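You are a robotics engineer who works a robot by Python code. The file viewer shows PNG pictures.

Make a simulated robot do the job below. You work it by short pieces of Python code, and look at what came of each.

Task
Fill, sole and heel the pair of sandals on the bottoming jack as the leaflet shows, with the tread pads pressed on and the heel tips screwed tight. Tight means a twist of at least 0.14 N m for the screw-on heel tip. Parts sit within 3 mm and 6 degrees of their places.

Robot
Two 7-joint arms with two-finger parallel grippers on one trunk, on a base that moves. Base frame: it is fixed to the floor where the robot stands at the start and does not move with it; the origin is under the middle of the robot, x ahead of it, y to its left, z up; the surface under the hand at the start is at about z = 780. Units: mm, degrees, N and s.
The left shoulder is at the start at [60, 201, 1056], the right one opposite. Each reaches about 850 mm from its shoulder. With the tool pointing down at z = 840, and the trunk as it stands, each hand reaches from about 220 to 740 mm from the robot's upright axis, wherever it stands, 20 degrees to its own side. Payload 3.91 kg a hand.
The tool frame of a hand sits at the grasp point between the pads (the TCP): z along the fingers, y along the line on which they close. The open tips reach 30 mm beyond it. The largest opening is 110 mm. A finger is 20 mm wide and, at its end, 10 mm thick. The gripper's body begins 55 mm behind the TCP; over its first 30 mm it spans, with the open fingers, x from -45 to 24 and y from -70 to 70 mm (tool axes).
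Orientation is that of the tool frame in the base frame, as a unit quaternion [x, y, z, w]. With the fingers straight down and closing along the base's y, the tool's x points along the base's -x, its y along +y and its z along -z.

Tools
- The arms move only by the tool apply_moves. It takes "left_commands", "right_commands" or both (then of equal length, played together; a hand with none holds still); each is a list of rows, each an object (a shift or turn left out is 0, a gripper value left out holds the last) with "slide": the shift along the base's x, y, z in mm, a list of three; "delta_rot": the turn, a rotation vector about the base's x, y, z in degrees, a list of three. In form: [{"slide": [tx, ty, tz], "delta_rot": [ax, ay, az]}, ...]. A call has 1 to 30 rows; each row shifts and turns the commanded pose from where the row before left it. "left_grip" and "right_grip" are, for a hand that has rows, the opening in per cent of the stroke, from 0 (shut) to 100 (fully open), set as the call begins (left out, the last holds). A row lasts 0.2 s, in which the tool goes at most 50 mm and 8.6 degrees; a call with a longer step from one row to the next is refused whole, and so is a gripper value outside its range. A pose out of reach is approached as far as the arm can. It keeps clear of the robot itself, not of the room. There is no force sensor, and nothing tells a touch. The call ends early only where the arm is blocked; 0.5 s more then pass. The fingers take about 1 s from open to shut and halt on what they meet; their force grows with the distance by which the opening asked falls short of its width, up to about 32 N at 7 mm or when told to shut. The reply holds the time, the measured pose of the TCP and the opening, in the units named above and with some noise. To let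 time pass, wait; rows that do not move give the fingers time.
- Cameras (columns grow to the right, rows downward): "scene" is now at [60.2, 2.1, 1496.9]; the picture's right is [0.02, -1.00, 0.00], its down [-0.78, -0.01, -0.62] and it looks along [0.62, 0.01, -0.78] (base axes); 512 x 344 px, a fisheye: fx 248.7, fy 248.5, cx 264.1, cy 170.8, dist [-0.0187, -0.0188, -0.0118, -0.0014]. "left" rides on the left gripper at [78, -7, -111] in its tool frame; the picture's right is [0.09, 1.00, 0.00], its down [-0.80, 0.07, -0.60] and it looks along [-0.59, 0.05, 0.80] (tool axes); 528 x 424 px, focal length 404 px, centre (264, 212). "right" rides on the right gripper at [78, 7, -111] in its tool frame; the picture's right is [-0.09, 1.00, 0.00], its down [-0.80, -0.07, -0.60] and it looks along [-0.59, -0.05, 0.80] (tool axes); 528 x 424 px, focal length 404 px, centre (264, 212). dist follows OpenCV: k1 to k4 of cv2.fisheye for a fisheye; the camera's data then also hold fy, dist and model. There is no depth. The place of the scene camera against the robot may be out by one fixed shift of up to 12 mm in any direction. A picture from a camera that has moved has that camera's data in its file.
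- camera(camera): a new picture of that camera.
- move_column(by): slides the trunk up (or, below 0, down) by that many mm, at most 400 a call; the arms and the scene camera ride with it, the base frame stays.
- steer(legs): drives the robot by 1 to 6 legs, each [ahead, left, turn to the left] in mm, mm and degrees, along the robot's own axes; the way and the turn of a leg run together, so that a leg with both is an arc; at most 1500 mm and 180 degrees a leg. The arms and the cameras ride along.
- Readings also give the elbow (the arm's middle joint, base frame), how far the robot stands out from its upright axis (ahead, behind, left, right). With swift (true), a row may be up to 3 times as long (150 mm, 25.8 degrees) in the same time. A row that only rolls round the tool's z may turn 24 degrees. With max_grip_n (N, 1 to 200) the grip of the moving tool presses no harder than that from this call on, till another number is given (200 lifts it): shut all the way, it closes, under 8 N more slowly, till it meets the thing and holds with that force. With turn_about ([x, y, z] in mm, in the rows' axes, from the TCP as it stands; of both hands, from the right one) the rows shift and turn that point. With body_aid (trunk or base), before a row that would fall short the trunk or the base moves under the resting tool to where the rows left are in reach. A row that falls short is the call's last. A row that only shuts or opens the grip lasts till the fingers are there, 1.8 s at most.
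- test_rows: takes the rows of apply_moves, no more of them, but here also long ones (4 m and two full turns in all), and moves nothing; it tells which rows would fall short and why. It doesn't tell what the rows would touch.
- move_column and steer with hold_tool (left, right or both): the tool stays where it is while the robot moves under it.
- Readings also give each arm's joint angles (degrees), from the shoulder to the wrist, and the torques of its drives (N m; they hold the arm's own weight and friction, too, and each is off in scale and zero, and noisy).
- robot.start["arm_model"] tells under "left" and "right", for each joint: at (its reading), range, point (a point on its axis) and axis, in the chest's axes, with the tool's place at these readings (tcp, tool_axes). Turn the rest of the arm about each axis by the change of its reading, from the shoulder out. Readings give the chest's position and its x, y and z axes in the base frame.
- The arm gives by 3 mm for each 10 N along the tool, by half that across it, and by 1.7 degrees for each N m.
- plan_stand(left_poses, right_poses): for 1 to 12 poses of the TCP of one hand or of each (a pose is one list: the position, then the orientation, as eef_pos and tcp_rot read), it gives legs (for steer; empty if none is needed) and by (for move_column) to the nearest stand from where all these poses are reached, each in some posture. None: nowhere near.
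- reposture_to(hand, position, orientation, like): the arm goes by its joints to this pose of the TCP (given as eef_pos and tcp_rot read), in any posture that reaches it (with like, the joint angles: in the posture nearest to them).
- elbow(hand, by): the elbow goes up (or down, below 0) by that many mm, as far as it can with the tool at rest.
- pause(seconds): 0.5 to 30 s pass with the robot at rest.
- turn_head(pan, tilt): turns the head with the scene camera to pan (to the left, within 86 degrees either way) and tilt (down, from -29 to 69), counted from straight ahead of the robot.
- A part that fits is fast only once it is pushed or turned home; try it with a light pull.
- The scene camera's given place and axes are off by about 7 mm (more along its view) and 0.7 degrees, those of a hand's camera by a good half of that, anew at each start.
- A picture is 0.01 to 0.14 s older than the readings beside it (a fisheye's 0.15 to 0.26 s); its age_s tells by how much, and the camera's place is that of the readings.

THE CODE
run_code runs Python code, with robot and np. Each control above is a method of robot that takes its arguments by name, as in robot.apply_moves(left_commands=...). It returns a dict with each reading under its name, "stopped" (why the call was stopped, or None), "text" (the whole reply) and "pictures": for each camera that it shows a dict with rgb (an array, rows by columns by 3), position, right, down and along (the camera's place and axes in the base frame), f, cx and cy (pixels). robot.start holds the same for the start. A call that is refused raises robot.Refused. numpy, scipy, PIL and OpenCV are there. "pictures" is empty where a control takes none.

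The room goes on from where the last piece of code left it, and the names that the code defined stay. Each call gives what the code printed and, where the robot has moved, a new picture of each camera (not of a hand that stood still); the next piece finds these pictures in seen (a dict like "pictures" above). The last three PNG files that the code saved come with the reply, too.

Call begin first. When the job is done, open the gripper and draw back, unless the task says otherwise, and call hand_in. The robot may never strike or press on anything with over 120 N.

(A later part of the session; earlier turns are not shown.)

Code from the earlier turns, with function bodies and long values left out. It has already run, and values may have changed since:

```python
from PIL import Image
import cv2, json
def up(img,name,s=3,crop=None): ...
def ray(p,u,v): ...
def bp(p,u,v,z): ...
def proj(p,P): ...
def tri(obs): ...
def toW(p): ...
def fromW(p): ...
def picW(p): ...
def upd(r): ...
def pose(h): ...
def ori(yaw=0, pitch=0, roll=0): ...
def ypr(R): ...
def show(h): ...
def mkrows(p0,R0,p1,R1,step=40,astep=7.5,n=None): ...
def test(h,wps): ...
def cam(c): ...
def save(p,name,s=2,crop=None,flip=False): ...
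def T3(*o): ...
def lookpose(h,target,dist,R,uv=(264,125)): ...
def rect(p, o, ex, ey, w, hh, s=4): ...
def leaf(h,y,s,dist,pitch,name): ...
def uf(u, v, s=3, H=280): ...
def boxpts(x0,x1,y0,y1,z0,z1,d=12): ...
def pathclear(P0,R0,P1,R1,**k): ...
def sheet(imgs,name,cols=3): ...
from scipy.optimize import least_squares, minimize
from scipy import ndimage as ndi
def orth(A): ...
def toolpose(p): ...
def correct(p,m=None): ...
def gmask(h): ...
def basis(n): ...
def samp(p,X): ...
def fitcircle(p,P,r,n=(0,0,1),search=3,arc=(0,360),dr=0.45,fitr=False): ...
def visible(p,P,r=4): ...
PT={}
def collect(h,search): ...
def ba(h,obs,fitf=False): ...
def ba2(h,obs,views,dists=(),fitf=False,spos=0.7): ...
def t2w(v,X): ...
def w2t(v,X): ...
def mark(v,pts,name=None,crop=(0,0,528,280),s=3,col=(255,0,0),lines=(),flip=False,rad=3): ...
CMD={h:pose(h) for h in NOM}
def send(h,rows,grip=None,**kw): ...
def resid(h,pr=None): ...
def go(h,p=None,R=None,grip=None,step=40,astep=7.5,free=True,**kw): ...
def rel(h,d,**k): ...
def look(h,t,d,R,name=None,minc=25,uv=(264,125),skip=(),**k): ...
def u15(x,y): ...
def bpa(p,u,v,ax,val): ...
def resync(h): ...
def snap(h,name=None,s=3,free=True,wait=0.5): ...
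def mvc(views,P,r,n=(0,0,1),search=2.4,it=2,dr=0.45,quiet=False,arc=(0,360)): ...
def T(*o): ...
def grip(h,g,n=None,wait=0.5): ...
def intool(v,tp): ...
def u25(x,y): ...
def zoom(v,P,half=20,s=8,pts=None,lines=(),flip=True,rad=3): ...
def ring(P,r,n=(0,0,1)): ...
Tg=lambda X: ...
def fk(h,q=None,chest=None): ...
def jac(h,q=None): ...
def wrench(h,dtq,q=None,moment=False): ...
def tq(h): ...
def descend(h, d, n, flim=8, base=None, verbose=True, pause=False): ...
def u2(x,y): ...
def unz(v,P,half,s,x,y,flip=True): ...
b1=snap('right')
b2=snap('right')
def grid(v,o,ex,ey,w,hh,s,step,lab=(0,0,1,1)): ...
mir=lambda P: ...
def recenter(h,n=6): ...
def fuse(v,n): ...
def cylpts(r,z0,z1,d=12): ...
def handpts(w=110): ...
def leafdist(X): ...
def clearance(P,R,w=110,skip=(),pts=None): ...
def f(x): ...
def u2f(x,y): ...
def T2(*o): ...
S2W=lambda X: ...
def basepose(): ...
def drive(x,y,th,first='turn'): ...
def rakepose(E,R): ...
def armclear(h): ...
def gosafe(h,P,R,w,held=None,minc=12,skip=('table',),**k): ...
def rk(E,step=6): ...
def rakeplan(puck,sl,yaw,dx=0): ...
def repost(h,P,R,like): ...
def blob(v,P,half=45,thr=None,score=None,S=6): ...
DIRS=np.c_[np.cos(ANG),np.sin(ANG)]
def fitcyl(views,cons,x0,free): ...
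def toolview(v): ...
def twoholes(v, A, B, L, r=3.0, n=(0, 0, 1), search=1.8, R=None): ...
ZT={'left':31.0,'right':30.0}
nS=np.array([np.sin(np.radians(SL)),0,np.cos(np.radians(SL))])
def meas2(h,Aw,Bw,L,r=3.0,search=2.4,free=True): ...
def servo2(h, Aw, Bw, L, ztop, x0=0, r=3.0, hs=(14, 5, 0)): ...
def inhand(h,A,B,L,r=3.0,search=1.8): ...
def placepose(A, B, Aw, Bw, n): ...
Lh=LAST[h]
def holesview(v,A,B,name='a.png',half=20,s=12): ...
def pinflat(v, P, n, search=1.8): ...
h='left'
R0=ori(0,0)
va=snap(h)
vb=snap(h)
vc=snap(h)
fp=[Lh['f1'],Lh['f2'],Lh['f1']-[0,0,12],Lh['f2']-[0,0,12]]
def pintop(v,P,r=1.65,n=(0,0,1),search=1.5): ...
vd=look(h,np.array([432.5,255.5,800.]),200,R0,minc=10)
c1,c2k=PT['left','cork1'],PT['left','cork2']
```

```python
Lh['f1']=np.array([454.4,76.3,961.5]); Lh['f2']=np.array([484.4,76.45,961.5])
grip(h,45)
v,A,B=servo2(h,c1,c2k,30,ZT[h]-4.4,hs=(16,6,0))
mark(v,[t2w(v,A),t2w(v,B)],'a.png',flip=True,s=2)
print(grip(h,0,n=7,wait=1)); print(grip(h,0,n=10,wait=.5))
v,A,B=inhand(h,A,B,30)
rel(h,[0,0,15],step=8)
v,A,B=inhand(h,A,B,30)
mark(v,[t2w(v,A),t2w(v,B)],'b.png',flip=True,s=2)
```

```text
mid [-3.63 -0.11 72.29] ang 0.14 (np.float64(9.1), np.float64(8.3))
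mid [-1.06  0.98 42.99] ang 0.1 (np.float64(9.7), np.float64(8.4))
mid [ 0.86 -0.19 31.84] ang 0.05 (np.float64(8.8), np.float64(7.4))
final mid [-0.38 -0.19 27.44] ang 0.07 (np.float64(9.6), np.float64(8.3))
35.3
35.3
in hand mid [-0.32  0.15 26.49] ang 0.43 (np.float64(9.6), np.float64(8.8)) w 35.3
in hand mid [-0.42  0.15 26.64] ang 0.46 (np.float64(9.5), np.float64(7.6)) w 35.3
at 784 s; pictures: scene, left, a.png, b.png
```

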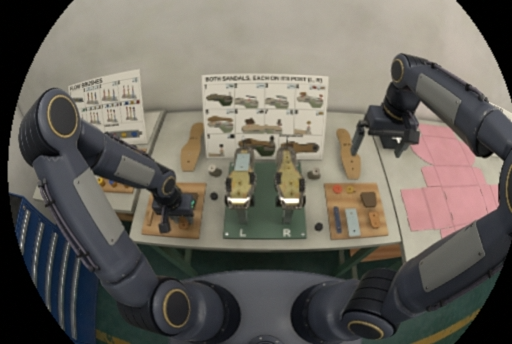

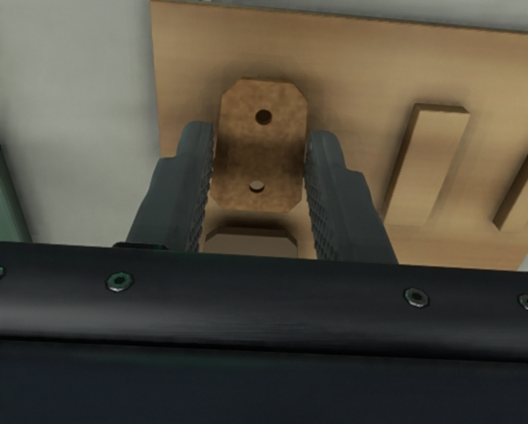

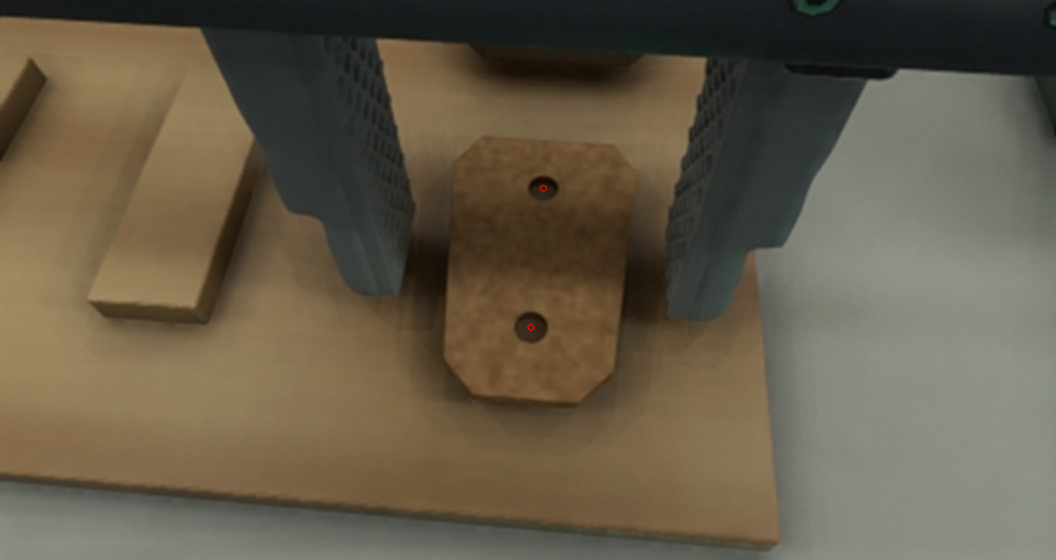

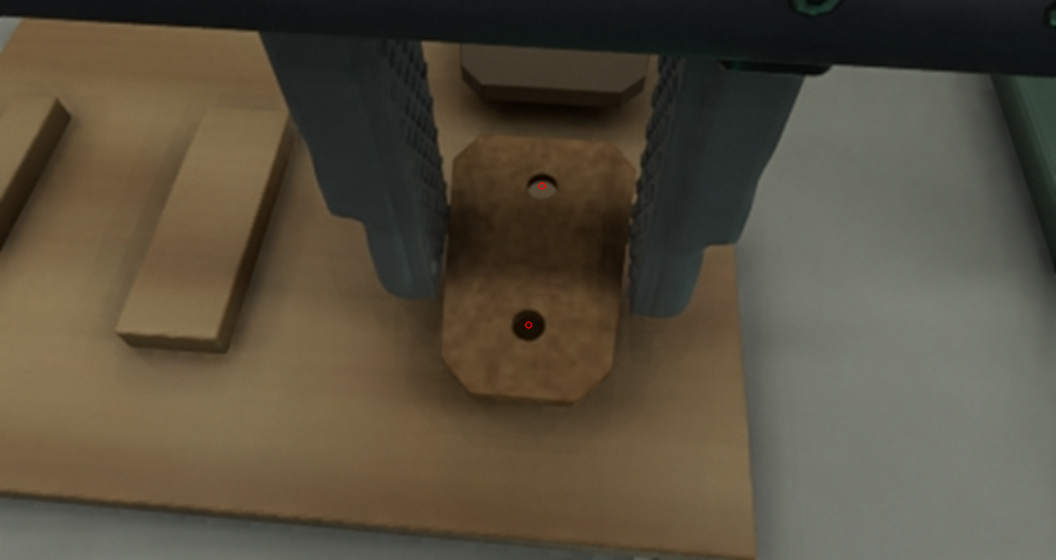

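```python
Ac,Bc=A+[0,0,4],B+[0,0,4]
UP=np.array([0,0,1.])
Pp,Rp=placepose(Ac,Bc,Lh['f1'],Lh['f2'],UP); print(Pp,ypr(Rp))
go(h,np.array([CMD[h][0][0],CMD[h][0][1],1030.]),R0)
gosafe(h,np.array([Pp[0]+50,Pp[1],1030.]),Rp,36)
go(h,Pp+[50,0,4],Rp,step=15)
v1=snap(h); p=[pintop(v1,Lh[k]) for k in('f1','f2')]; print(p)
a1=twoholes(toolview(v1),w2t(v1,Lh['f1']),w2t(v1,Lh['f2']),30,1.5,search=1.5); print([t2w(v1,x) for x in a1[:2]])
go(h,Pp+[19,0,3],Rp,step=15)
v2=snap(h); print(pintop(v2,Lh['f1']))
print(inhand(h,A,B,30)[1:])
sheet([mark(v,[Lh['f1'],Lh['f2']],s=2,flip=True) for v in(v1,v2)],'a.png',1)
sheet([zoom(v1,Lh['f1'],half=16,s=12),zoom(v1,Lh['f2'],half=16,s=12),zoom(v2,Lh['f1'],half=16,s=12)],'b.png',3)
```

```text
[468.98  76.22 992.14] [ 0.74 -0.    0.  ]
[(array([459.66,  76.87, 961.5 ]), np.float64(2.7686072262878754)), (array([485.13,  76.6 , 961.5 ]), np.float64(6.174232833239409))]
[array([477.56,  82.3 , 876.16]), array([507.55,  81.41, 876.04])]
(array([455.43,  76.35, 961.5 ]), np.float64(6.466063025473465))
in hand mid [-0.29  0.15 26.25] ang 0.45 (np.float64(9.6), np.float64(7.2)) w 35.3
(array([14.71,  0.27, 26.25]), array([-15.29,   0.03,  26.25]))
at 791 s; pictures: scene, left, a.png, b.png
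```

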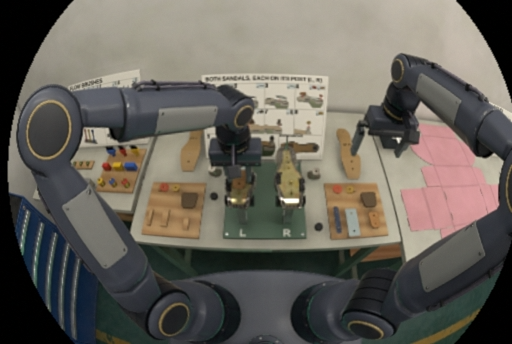

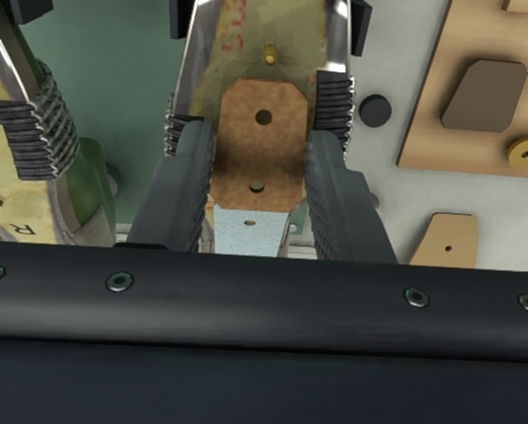

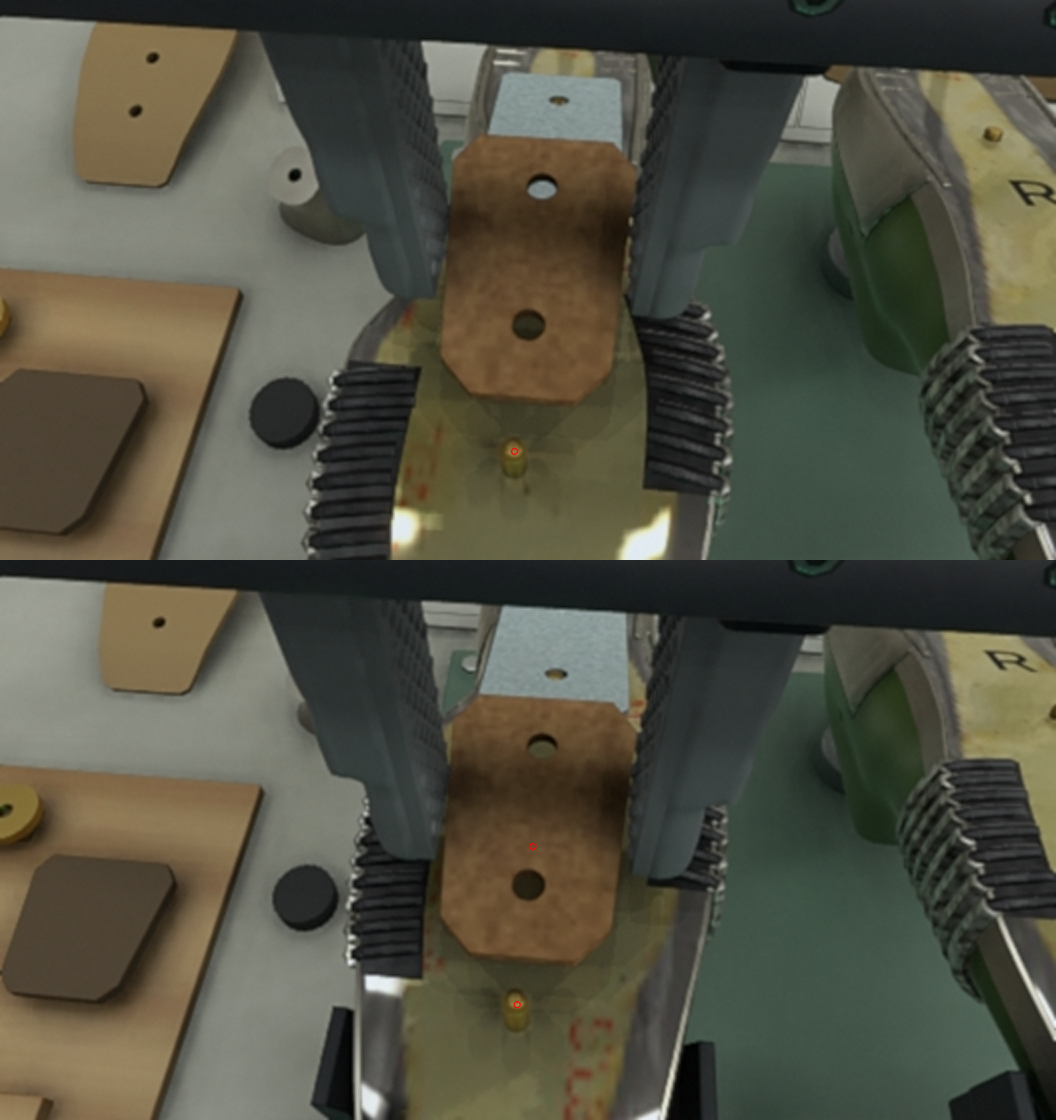

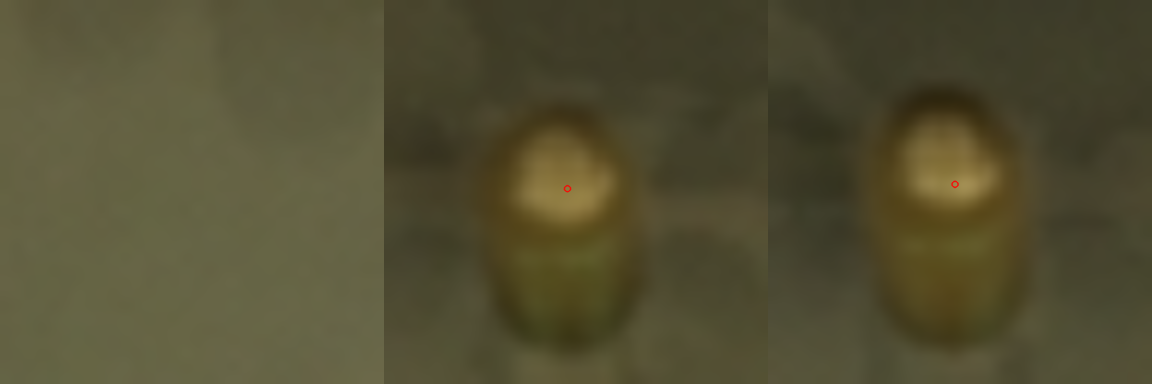

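```python
f1n=np.array([455.2,76.45,961.5]); f2n=f1n+[30,0.15,0]
Pp,Rp=placepose(Ac,Bc,f1n,f2n,UP)
go(h,Pp+[0,0,3],Rp,step=8); go(h,Pp+[0,0,1],Rp,step=8)
v=snap(h); print(v['res']); t0=tq(h)
sheet([zoom(v,t2w(v,X),half=16,s=14,pts=[Q],lines=[ring(t2w(v,X+[0,0,4]),3)]) for X,Q in((A,f1n),(B,f2n))],'a.png',2)
```

```text
[-0.69 -1.25  1.49  0.23  0.21  0.01]
at 794 s; pictures: scene, left, a.png
```

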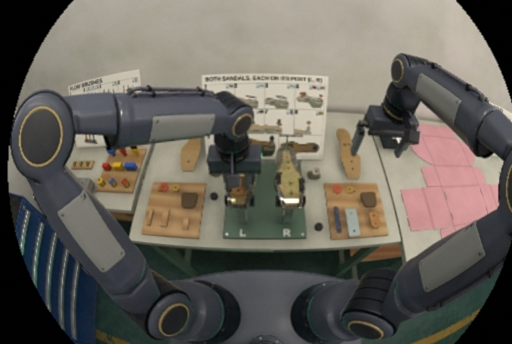

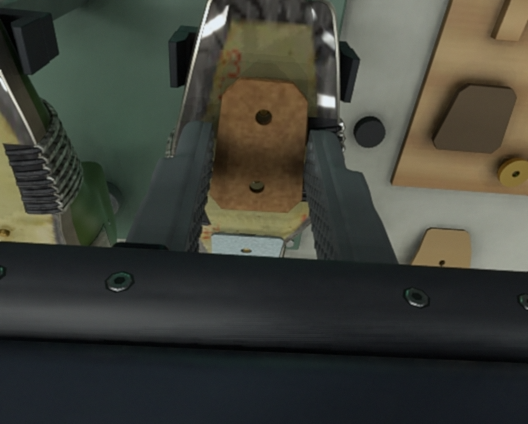

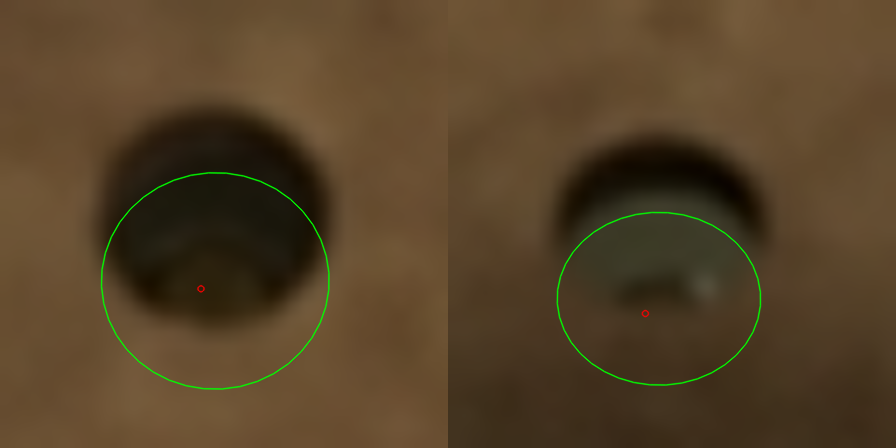

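```python
ok=descend(h,[0,0,-1],10,flim=4,base=t0); print(ok)
v,A2,B2=inhand(h,A,B,30)
mark(v,[],'a.png',flip=True,s=3,crop=(130,40,400,260))
```

```text
[469.78  76.37 992.14] res [-0.07 -1.53  0.86] F [-0.5  0.   2.2]
[469.78  76.37 991.14] res [-1.38 -0.49  0.96] F [-0.3  0.3  1.3]
[469.78  76.37 990.14] res [-0.11  0.31  1.56] F [-0.2  0.6  1.8]
[469.78  76.37 989.14] res [ 0.03 -0.17  0.66] F [-0.6 -0.1  2.4]
[469.78  76.37 988.14] res [ 0.69 -0.96  1.76] F [-0.4  0.3  2.1]
[469.78  76.37 987.14] res [ 0.35 -0.73 -0.34] F [-0.4  0.2  1.5]
[469.78  76.37 986.14] res [ 0.18 -0.34  0.36] F [-0.3  0.3  1.5]
[469.78  76.37 985.14] res [-0.12  0.85 -1.14] F [-0.5  0.   1.7]
[469.78  76.37 984.14] res [1.21 0.12 0.66] F [-0.3  0.2  1.8]
[469.78  76.37 983.14] res [-0.46  1.08  1.06] F [-0.1 -0.2  0.6]
True
in hand mid [ 0.29  0.17 25.37] ang 0.59 (np.float64(7.5), np.float64(7.1)) w 35.3
at 800 s; pictures: scene, left, a.png
```

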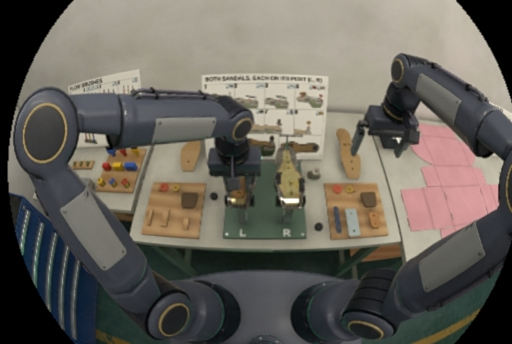

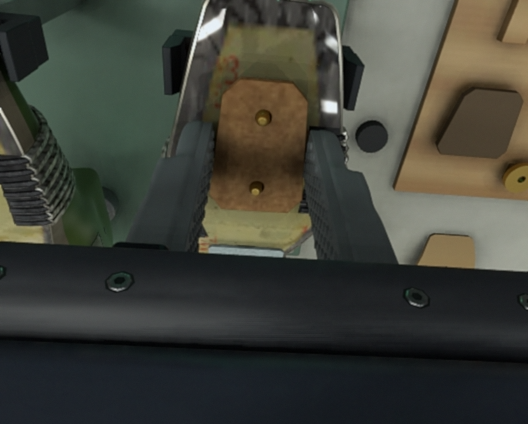

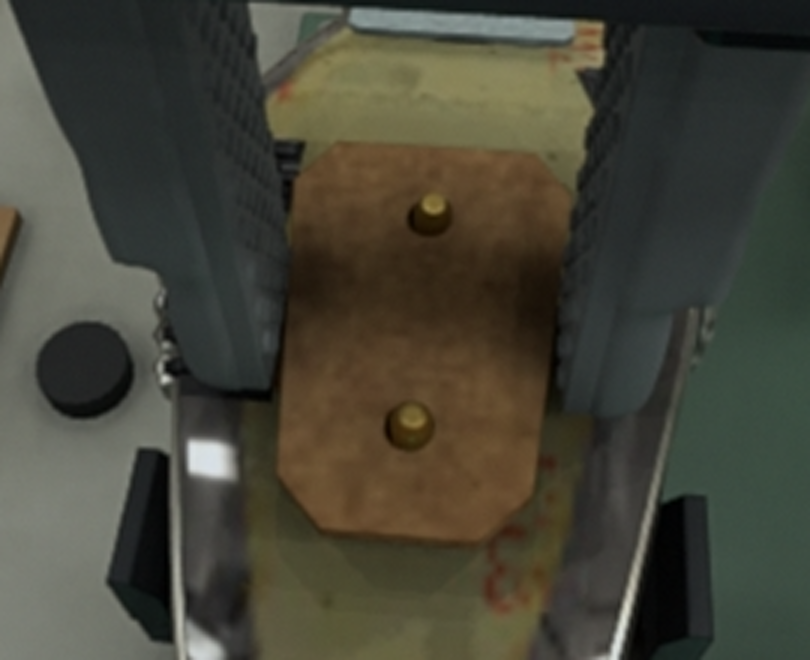

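```python
t0=tq(h)
ok=descend(h,[0,0,-0.8],6,flim=3,base=t0); print(ok)
rel(h,[0,0,0.6],free=False)
print(grip(h,42,n=200))
rel(h,[0,0,25],step=8)
v=snap(h); a=twoholes(toolview(v),w2t(v,f1n-[0,0,8]),w2t(v,f2n-[0,0,8]),30); print([t2w(v,x) for x in a[:2]])
mark(v,[],'a.png',flip=True,s=3,crop=(130,40,400,260))
```

```text
[469.78  76.37 982.34] res [-0.34  0.82  1.36] F [-0.5  0.5  1.9]
[469.78  76.37 981.54] res [-0.52  0.36  0.76] F [-0.4  0.5  1.4]
[469.78  76.37 980.74] res [-0.5  -1.26 -0.54] F [-0.6  0.4  2.8]
[469.78  76.37 979.94] res [-0.25 -0.07  0.46] F [-0.   0.5  0.9]
[469.78  76.37 979.14] res [-0.25 -0.07  1.16] F [-0.1 -0.7  2.6]
[469.78  76.37 978.34] res [-0.31  0.06  1.96] F [-0.5 -0.6  7.1]
False
46.0
[array([454.59,  76.18, 953.21]), array([484.59,  76.68, 953.1 ])]
at 805 s; pictures: scene, left, a.png
```

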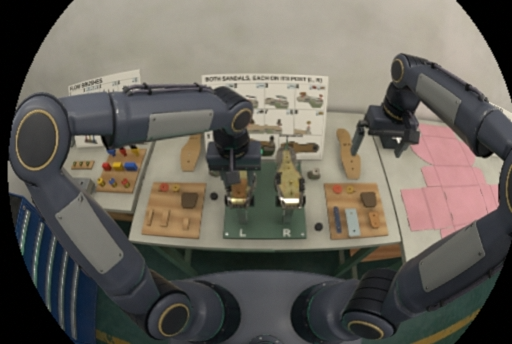

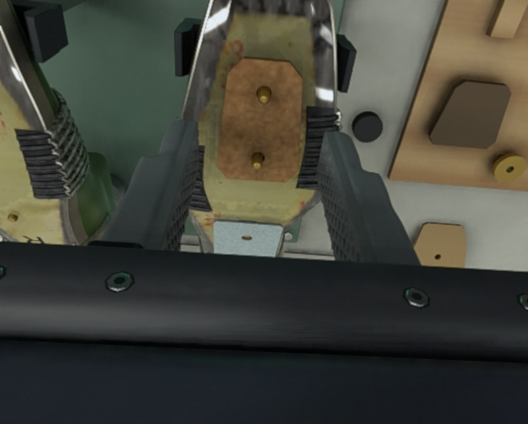

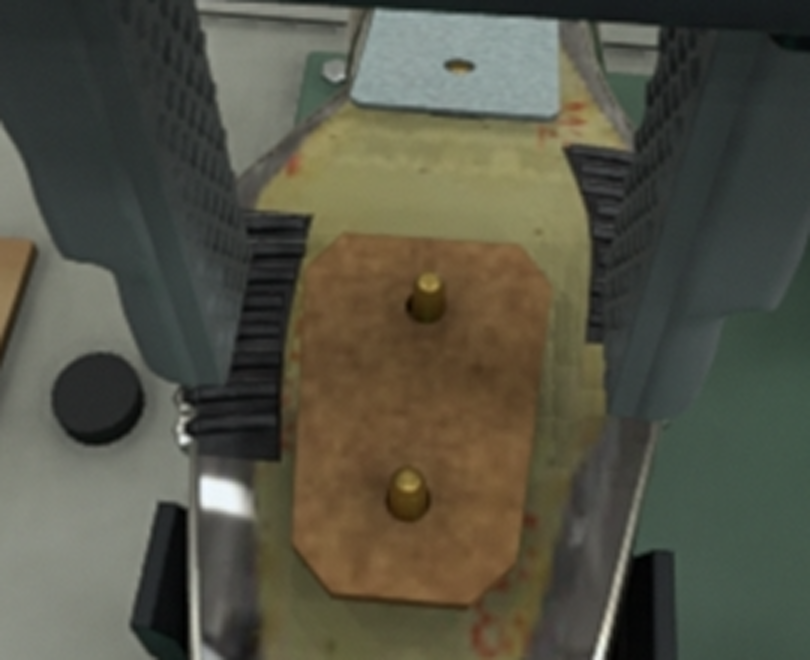

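```python
Lh['f1']=np.array([454.8,76.3,961.5]); Lh['f2']=np.array([484.8,76.45,961.5])
gosafe(h,np.array([560,77,1030.]),R0,46)
gosafe(h,np.array([641,76.5,1010.]),R0,70,grip=64)
b1=snap(h)
go(h,np.array([641,96.5,1005.]),R0); b2=snap(h)
go(h,np.array([641,56.5,1005.]),R0); b3=snap(h)
go(h,np.array([665,76.5,1000.]),R0); b4=snap(h)
bl=[np.array([641,76.5,z]) for z in(957.5,944.5,920,897)]
sheet([zoom(v,bl[2]+[0,0,8],half=45,s=6,pts=bl) for v in(b1,b2,b3,b4)],'a.png',2)
print(mvc([b1,b2,b3,b4],bl[0],1.7,search=1.5,dr=.3)); show(h)
```

```text
Traceback (most recent call last):
  File "code108", line 2, in <module>
    gosafe(h,np.array([560,77,1030.]),R0,46)
    ~~~~~~^^^^^^^^^^^^^^^^^^^^^^^^^^^^^^^^^^
  File "code77", line 8, in gosafe
    if min(c,c2_)[0]<minc: raise RuntimeError('clearance %s %s'%(c,c2_))
                           ^^^^^^^^^^^^^^^^^^^^^^^^^^^^^^^^^^^^^^^^^^^^^
RuntimeError: clearance (11.9, 'lastL') (99, '')
at 805 s; pictures: none, as the robot has not moved
```

```python
rel(h,[0,0,22])
gosafe(h,np.array([560,77,1030.]),R0,46)
gosafe(h,np.array([641,76.5,1010.]),R0,70,grip=64)
b1=snap(h)
go(h,np.array([641,96.5,1005.]),R0); b2=snap(h)
go(h,np.array([641,56.5,1005.]),R0); b3=snap(h)
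go(h,np.array([665,76.5,1000.]),R0); b4=snap(h)
bl=[np.array([641,76.5,z]) for z in(957.5,944.5,920,897)]
sheet([zoom(v,bl[2]+[0,0,8],half=45,s=6,pts=bl) for v in(b1,b2,b3,b4)],'a.png',2)
print(mvc([b1,b2,b3,b4],bl[0],1.7,search=1.5,dr=.3)); show(h)
```

```text
[648.07  78.27 938.18] [0.9, 0.6, 0.5, 1.1]
[648.07  78.27 938.18]
left pos [ 665.24   77.44 1000.3 ] ypr [0.2  0.02 0.11] w 70.1 q [-16.0, 48.1, 6.2, 66.8, -24.4, 74.0, 29.0]
at 813 s; pictures: scene, left, a.png
```

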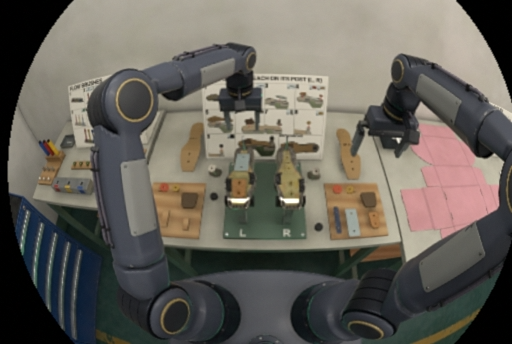

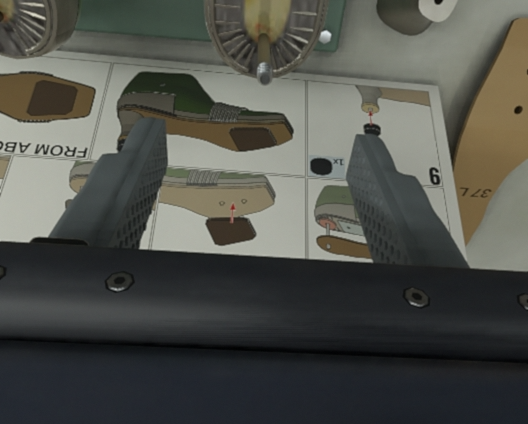

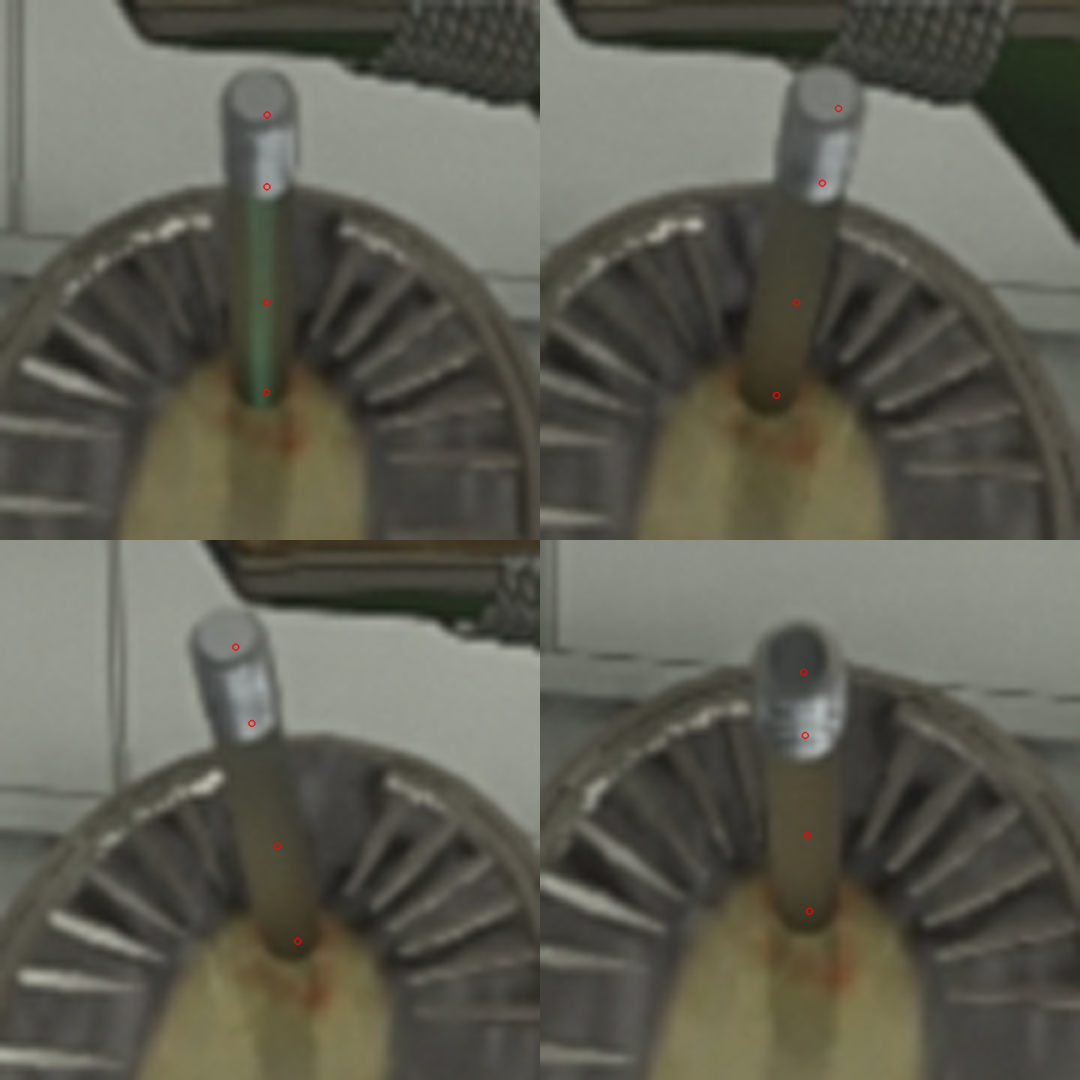

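```python
Z=bl[2]+[0,0,8]
def TZ(views,pts,P,half,s):
    X,e=tri([(v,*unz(v,P,half,s,*p)) for v,p in zip(views,pts)]); print(X,e); return X
bt=TZ([b1,b2,b3,b4],[(260,95),(822,92),(228,636),(797,657)],Z,45,6)
bb=TZ([b1,b2,b3,b4],[(261,392),(769,392),(291,938),(805,906)],Z,45,6)
for v in(b1,b2,b3,b4): print(fitcircle(v,bt,1.9,search=.7,dr=.3,fitr=True))
gosafe(h,np.array([600,200,1020.]),R0,70)
rw=np.array([557,350,800.])
w1=look(h,rw,200,R0,minc=10)
w2=look(h,rw,200,ori(-45,0),minc=10)
w3=look(h,rw,200,ori(45,0),minc=10)
sheet([zoom(v,rw+[0,-15,0],half=75,s=4,pts=[rw]) for v in(w1,w2,w3)],'a.png',2); show(h)
```

```text
[642.45  77.25 956.62] [0.4, 0.3, 0.2, 0.4]
[641.4   77.05 896.3 ] [0.2, 0.1, 0.2, 0.2]
(array([643.13,  77.2 , 956.62]), np.float64(2.2202422422276684), np.float64(6.623389586038401))
(array([642.55,  77.23, 956.62]), np.float64(2.051002125700014), np.float64(7.242216776340344))
(array([642.32,  77.86, 956.62]), np.float64(2.148666453111427), np.float64(6.1701524807515415))
(array([642.29,  77.  , 956.62]), np.float64(1.9983873305108113), np.float64(6.9782985830307185))
Traceback (most recent call last):
  File "code110", line 7, in <module>
    gosafe(h,np.array([600,200,1020.]),R0,70)
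    ~~~~~~^^^^^^^^^^^^^^^^^^^^^^^^^^^^^^^^^^^
  File "code77", line 8, in gosafe
    if min(c,c2_)[0]<minc: raise RuntimeError('clearance %s %s'%(c,c2_))
                           ^^^^^^^^^^^^^^^^^^^^^^^^^^^^^^^^^^^^^^^^^^^^^
RuntimeError: clearance (8.0, 'lastL') (99, '')
at 813 s; pictures: none, as the robot has not moved
```

```python
Lh['bolt']=np.array([642.2,77.2,956.9]); Lh['boltbase']=np.array([641.6,77.1,896.3])
def upto(h,z,step=30):
    P=CMD[h][0].copy()
    if P[2]<z: P[2]=z; go(h,P,step=step)
upto(h,1025)
gosafe(h,np.array([600,200,1025.]),R0,70)
rw=np.array([557,350,800.])
gosafe(h,np.array([560,330,960.]),R0,70)
w1=look(h,rw,200,R0,minc=10)
w2=look(h,rw,200,ori(-45,0),minc=10)
w3=look(h,rw,200,ori(45,0),minc=10)
sheet([zoom(v,rw+[0,-15,0],half=75,s=4,pts=[rw]) for v in(w1,w2,w3)],'a.png',2); show(h)
```

```text
left pos [554.72 347.06 872.5 ] ypr [45.08  0.16  0.03] w 70.1 q [8.1, 34.1, -12.0, 100.0, -18.8, 41.6, 40.7]
at 824 s; pictures: scene, left, a.png
```

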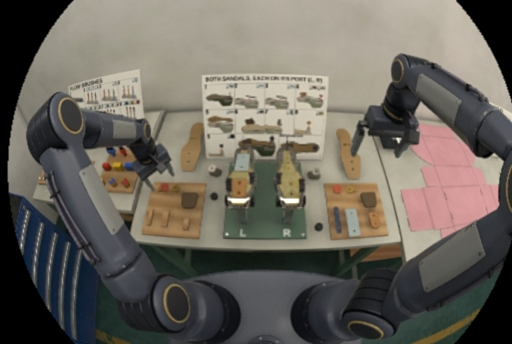

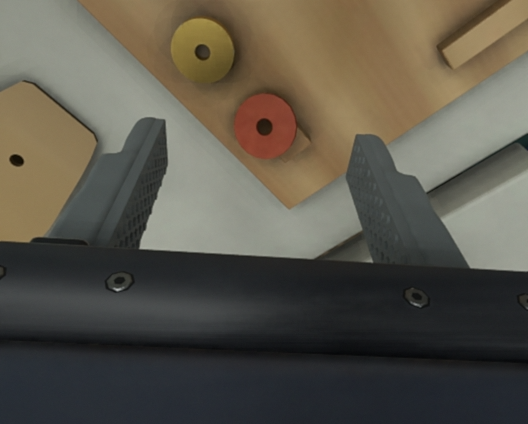

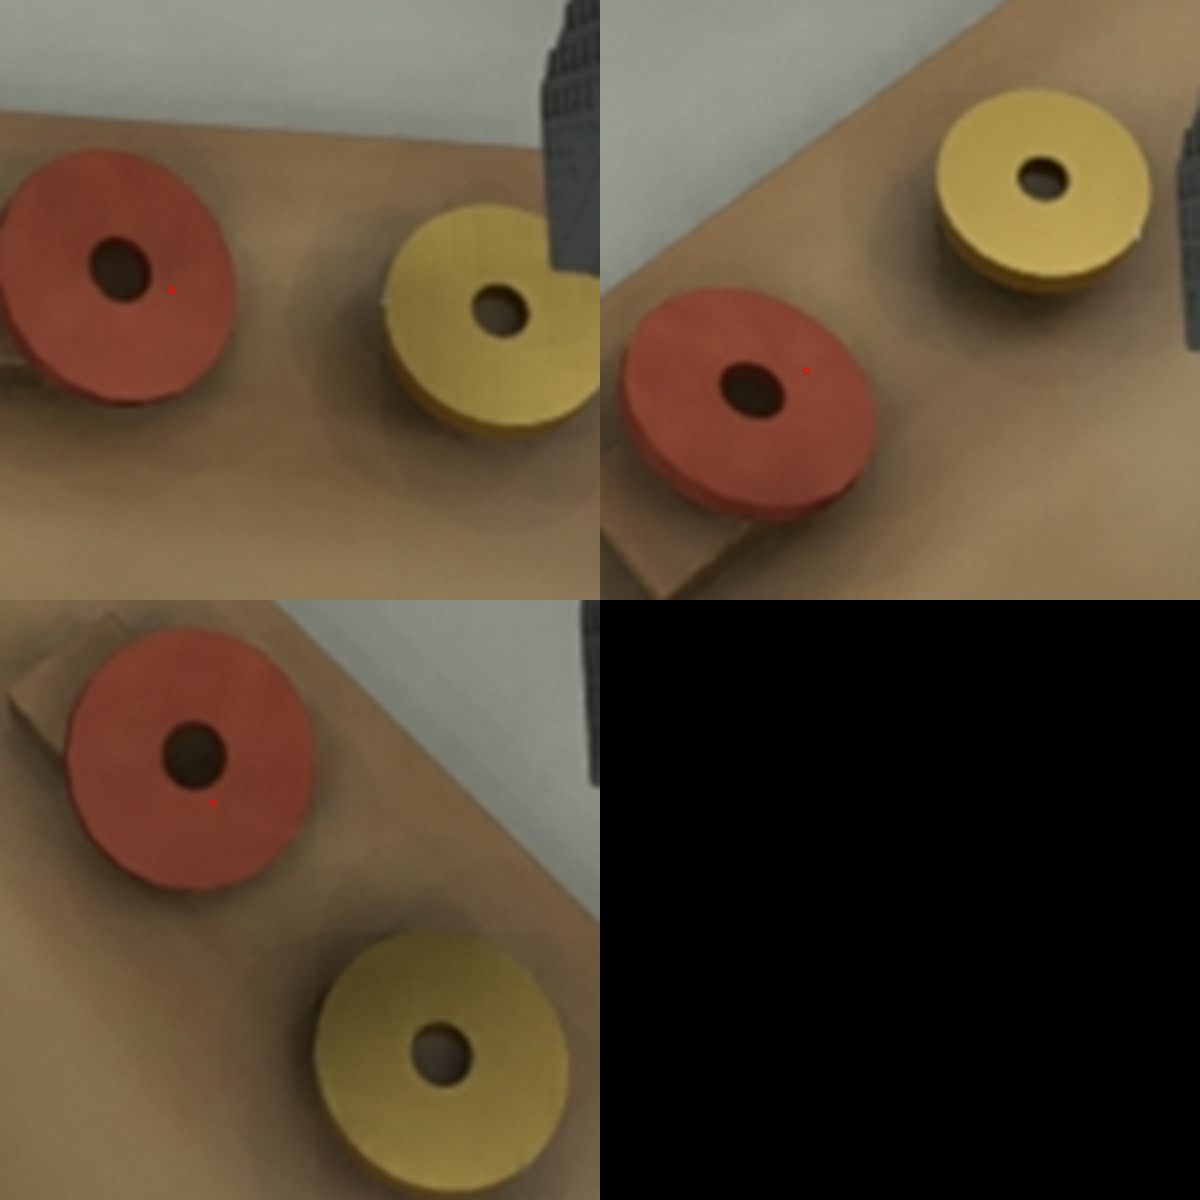

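```python
def nvec(a,b):
    n=np.array([np.tan(np.radians(a)),np.tan(np.radians(b)),1.]); return n/np.linalg.norm(n)
def maskcon(v,P,score,half=50,S=6):
    u=proj(v,P)[0]; x0=max(0,int(u[0])-half); y0=max(0,int(u[1])-half); im=cv2.resize(v['rgb'][y0:y0+2*half,x0:x0+2*half],None,fx=S,fy=S,interpolation=cv2.INTER_CUBIC).astype(float)
    m=ndi.binary_fill_holes(ndi.binary_opening(score(im),iterations=2)); lab,n=ndi.label(m); k=lab[int((u[1]-y0+.5)*S),int((u[0]-x0+.5)*S)]; assert k>0
    c=max(cv2.findContours((lab==k).astype(np.uint8),cv2.RETR_EXTERNAL,cv2.CHAIN_APPROX_NONE)[0],key=len)[:,0]
    return (c+.5)/S-.5+[x0,y0]
RED=lambda im:(im[...,0]-im[...,1])/(im[...,0]+im[...,1]+1)>0.23
def fitdisc(views,cons,x0,free,holes=None):
    # x: centre of top (3), tilt a,b, radius, thickness
    x0=np.array(x0,float)
    def f(p):
        x=x0.copy(); x[free]=p; n=nvec(x[3],x[4]); X=np.vstack([ring(x[:3],x[5],n),ring(x[:3]-n*x[6],x[5],n)])
        r=[(proj(v,X)@DIRS.T).max(0)-(c@DIRS.T).max(0) for v,c in zip(views,cons)]
        if holes is not None: r+=[2*(proj(v,x[:3])[0]-u) for v,u in zip(views,holes)]
        return np.concatenate(r)
    s=least_squares(f,x0[free],loss='soft_l1',f_scale=.3); x=x0.copy(); x[free]=s.x; return x,np.std(s.fun)
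Ws=[w1,w2,w3]; Z=rw+[0,-15,0]
c0=TZ(Ws,[(120,269),(752,389),(194,755)],Z,75,4)
cons=[maskcon(v,c0,RED) for v in Ws]
hs=[np.array(unz(v,Z,75,4,*p)) for v,p in zip(Ws,[(120,269),(752,389),(194,755)])]
x,e=fitdisc(Ws,cons,[*c0,0,-22,14,3],list(range(7)),hs); print(x,e)
n=nvec(x[3],x[4])
sheet([zoom(v,x[:3],half=45,s=6,lines=[ring(x[:3],x[5],n),ring(x[:3]-n*x[6],x[5],n),ring(x[:3],3.5,n)]) for v in Ws],'a.png',2)
```

```text
[559.43 356.32 799.41] [0.1, 0.1, 0.0]
[559.45 356.32 799.06   0.14 -25.78  15.74   3.47] 0.23865743305974071
at 824 s; pictures: a.png
```

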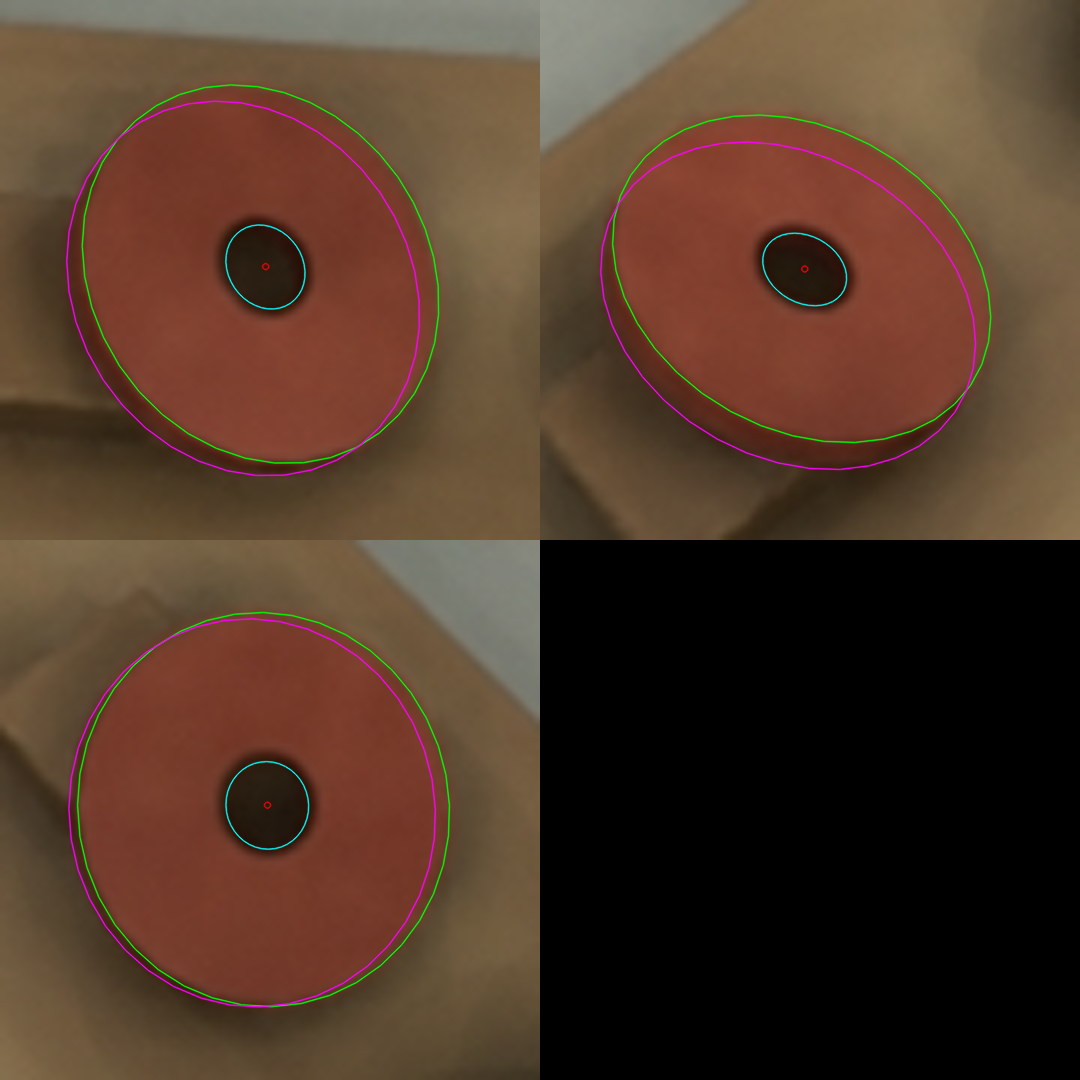

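```python
xr=x.copy(); nr=nvec(xr[3],xr[4]); cr=xr[:3].copy()
for Rg in(ori(90,25.8),ori(-90,-25.8)):
    P=cr-Rg.apply([0,0,27]); print(Rg.apply([0,0,1]),P,clearance(P+nr*25,Rg,w=45,skip=('boardL',)),clearance(P,Rg,w=45,skip=('boardL','table')))
    print(robot.test_rows(left_commands=mkrows(*CMD[h],P,Rg,n=1))['text'][:400])
```

```text
[ 0.    0.44 -0.9 ] [559.45 344.57 823.37] (32.5, 'table') (57.7, 'heelL')
every row is in reach
[-0.    0.44 -0.9 ] [559.45 344.57 823.37] (32.5, 'table') (71.2, 'heelL')
every row is in reach
at 824 s; pictures: scene
```

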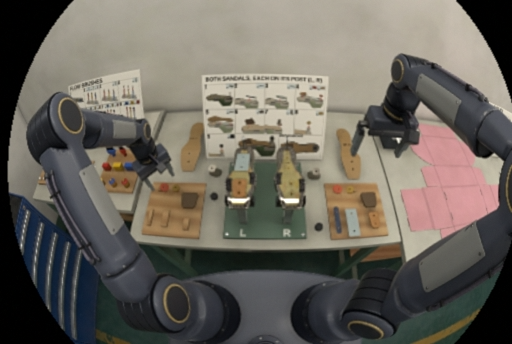

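```python
Rg=ori(90,25.8)
def discmeas(h,cw,nw,r,t,rh,score,free=True):
    v=snap(h,free=free); tv=toolview(v); c=w2t(v,cw); nt=v['tool'][1].inv().apply(nw)
    ch,_,s=fitcircle(tv,c,rh,nt,search=2.4)
    return v,ch,nt,s
def servo1(h,cw,nw,rh,ztop,hs=(16,6,0),x0=0):
    for dz in hs:
        v,c,nt,s=discmeas(h,cw,nw,0,0,rh,None); print('hole',c,round(s,1)); P,R=CMD[h]
        cw=t2w(v,c); go(h,P+R.apply(c-[x0,0,ztop+dz]),R,step=6)
    v,c,nt,s=discmeas(h,cw,nw,0,0,rh,None); print('final',c,round(s,1)); return v,c
go(h,cr-Rg.apply([0,0,70]),Rg,grip=40)
v,c=servo1(h,cr,nr,4.0,ZT[h]-4.0,hs=(18,7))
tv=toolview(v); con=maskcon(tv,c,RED,half=60)
print(fitdisc([tv],[con],[*c,0,0,15.74,-3.47],[0,1,2]))
mark(v,[t2w(v,c)],'a.png',flip=True,s=3,crop=(130,40,400,260),lines=[ring(t2w(v,c),15.5,nr)]); show(h)
```

```text
hole [-0.14 -0.85 70.17] 10.0
hole [-0.83  0.28 44.93] 9.4
final [ 0.73  0.1  34.23] 9.3
(array([-0.36,  0.23, 36.63,  0.  ,  0.  , 15.74, -3.47]), np.float64(0.229305993972674))
left pos [559.91 340.78 829.8 ] ypr [90.35 25.83 -0.13] w 44.5 q [-23.8, 54.7, -43.7, 103.0, -23.6, 29.7, 106.5]
at 829 s; pictures: scene, left, a.png
```

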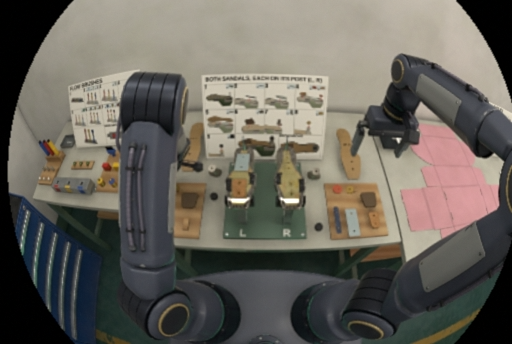

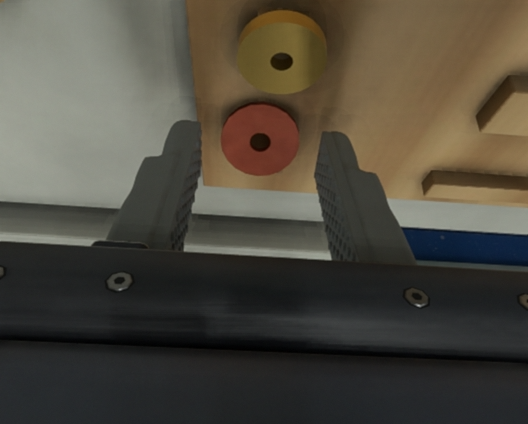

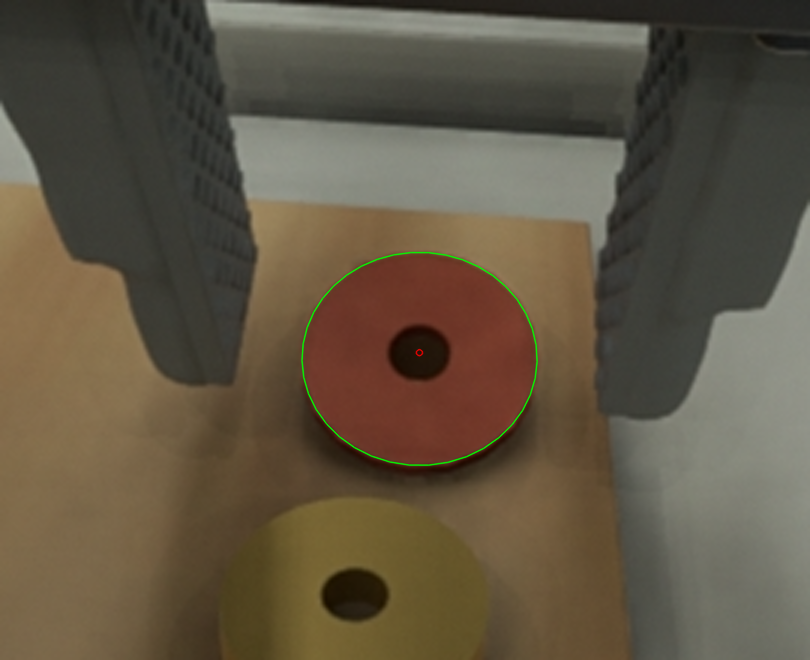

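```python
zax=CMD[h][1].apply([0,0,1]); t0=tq(h)
rel(h,zax*4+CMD[h][1].apply([0.4,0,0]),step=4)
print(descend(h,zax*1.15,3,flim=4,base=t0))
print(grip(h,0,n=7,wait=1)); print(grip(h,0,n=10,wait=.5))
v=snap(h,free=False); tv=toolview(v); print(fitcircle(tv,[0,0,26.5],4,search=2.4))
rel(h,-zax*6+[0,0,8],step=6)
v=snap(h,free=False); tv=toolview(v); c=fitcircle(tv,[0,0,26.5],4,search=2.4)[0]; print(c)
con=maskcon(tv,c,RED,half=60); print(fitdisc([tv],[con],[*c,0,0,15.6,-3.47],[0,1,2]))
mark(tv,[c],'a.png',flip=True,s=3,crop=(130,40,400,260),lines=[ring(c,15.5)])
```

```text
[560.01 344.33 825.19] res [ 0.34 -1.03 -0.89] F [-0.5 -0.3  0.7]
[560.01 344.83 824.16] res [-1.17 -1.28  0.14] F [-0.5 -0.7  1.7]
[560.01 345.33 823.12] res [-1.2  -1.02  0.18] F [-0.3 -0.4  1.4]
True
30.9
30.9
(array([ 0.39, -0.02, 26.5 ]), 4, np.float64(8.812926813599727))
[ 0.21 -0.1  26.5 ]
(array([-0.12, -0.02, 27.86,  0.  ,  0.  , 15.6 , -3.47]), np.float64(0.2710042927175442))
at 837 s; pictures: scene, left, a.png
```

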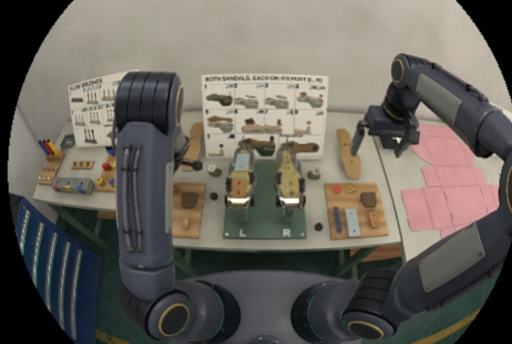

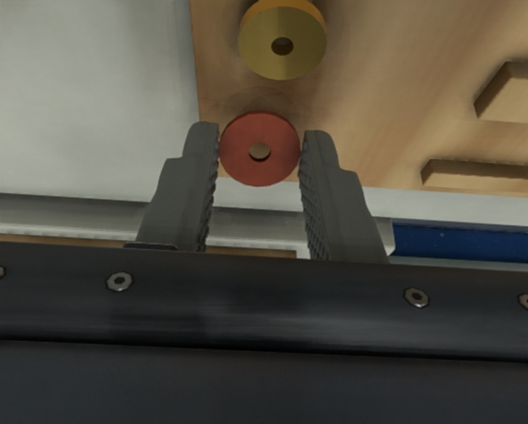

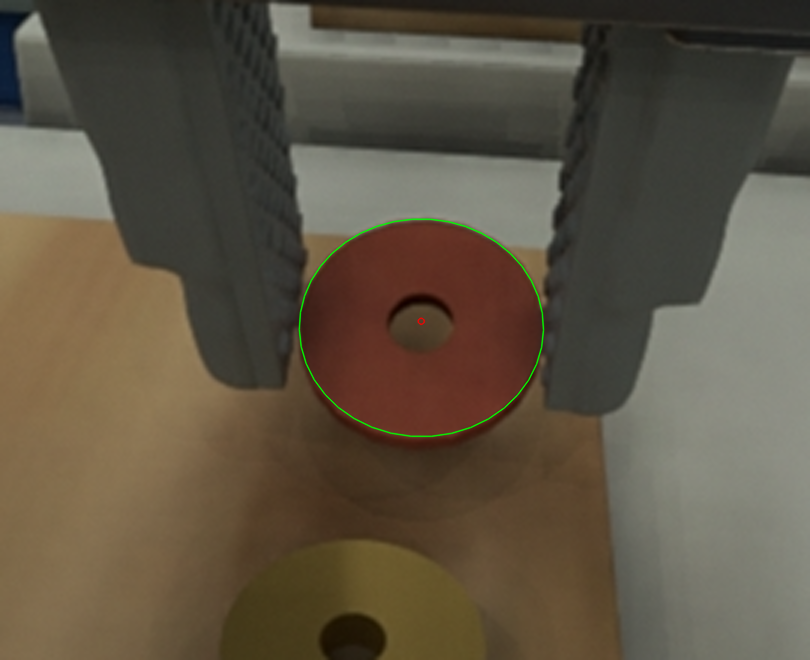

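```python
cin=np.array([0.2,-0.1,26.5]); cu=cin+[0,0,3.5]
rel(h,[0,0,60]); 
gosafe(h,np.array([560,300,1025.]),ori(20,0),31)
bt=Lh['bolt'].copy()
Pp=bt-R0.apply(cu)
gosafe(h,Pp+[24,0,38],R0,31)
go(h,Pp+[24,0,3],R0,step=12)
v=snap(h); r=fitcircle(v,bt,2.1,search=1.5,dr=.3); print(r,v['res'])
sheet([zoom(v,bt,half=20,s=12,lines=[ring(r[0],2.1)]),zoom(v,t2w(v,cin),half=60,s=4,lines=[ring(t2w(v,cin),15.5)])],'a.png',2); show(h)
```

```text
(array([642.18,  77.61, 956.9 ]), 2.1, np.float64(7.717714968897472)) [-0.04 -0.72  0.22  0.1  -0.17  0.43]
left pos [666.8   77.06 989.8 ] ypr [0.43 0.27 0.18] w 30.9 q [-23.2, 49.0, -7.7, 67.3, -14.3, 70.5, 23.4]
at 845 s; pictures: scene, left, a.png
```

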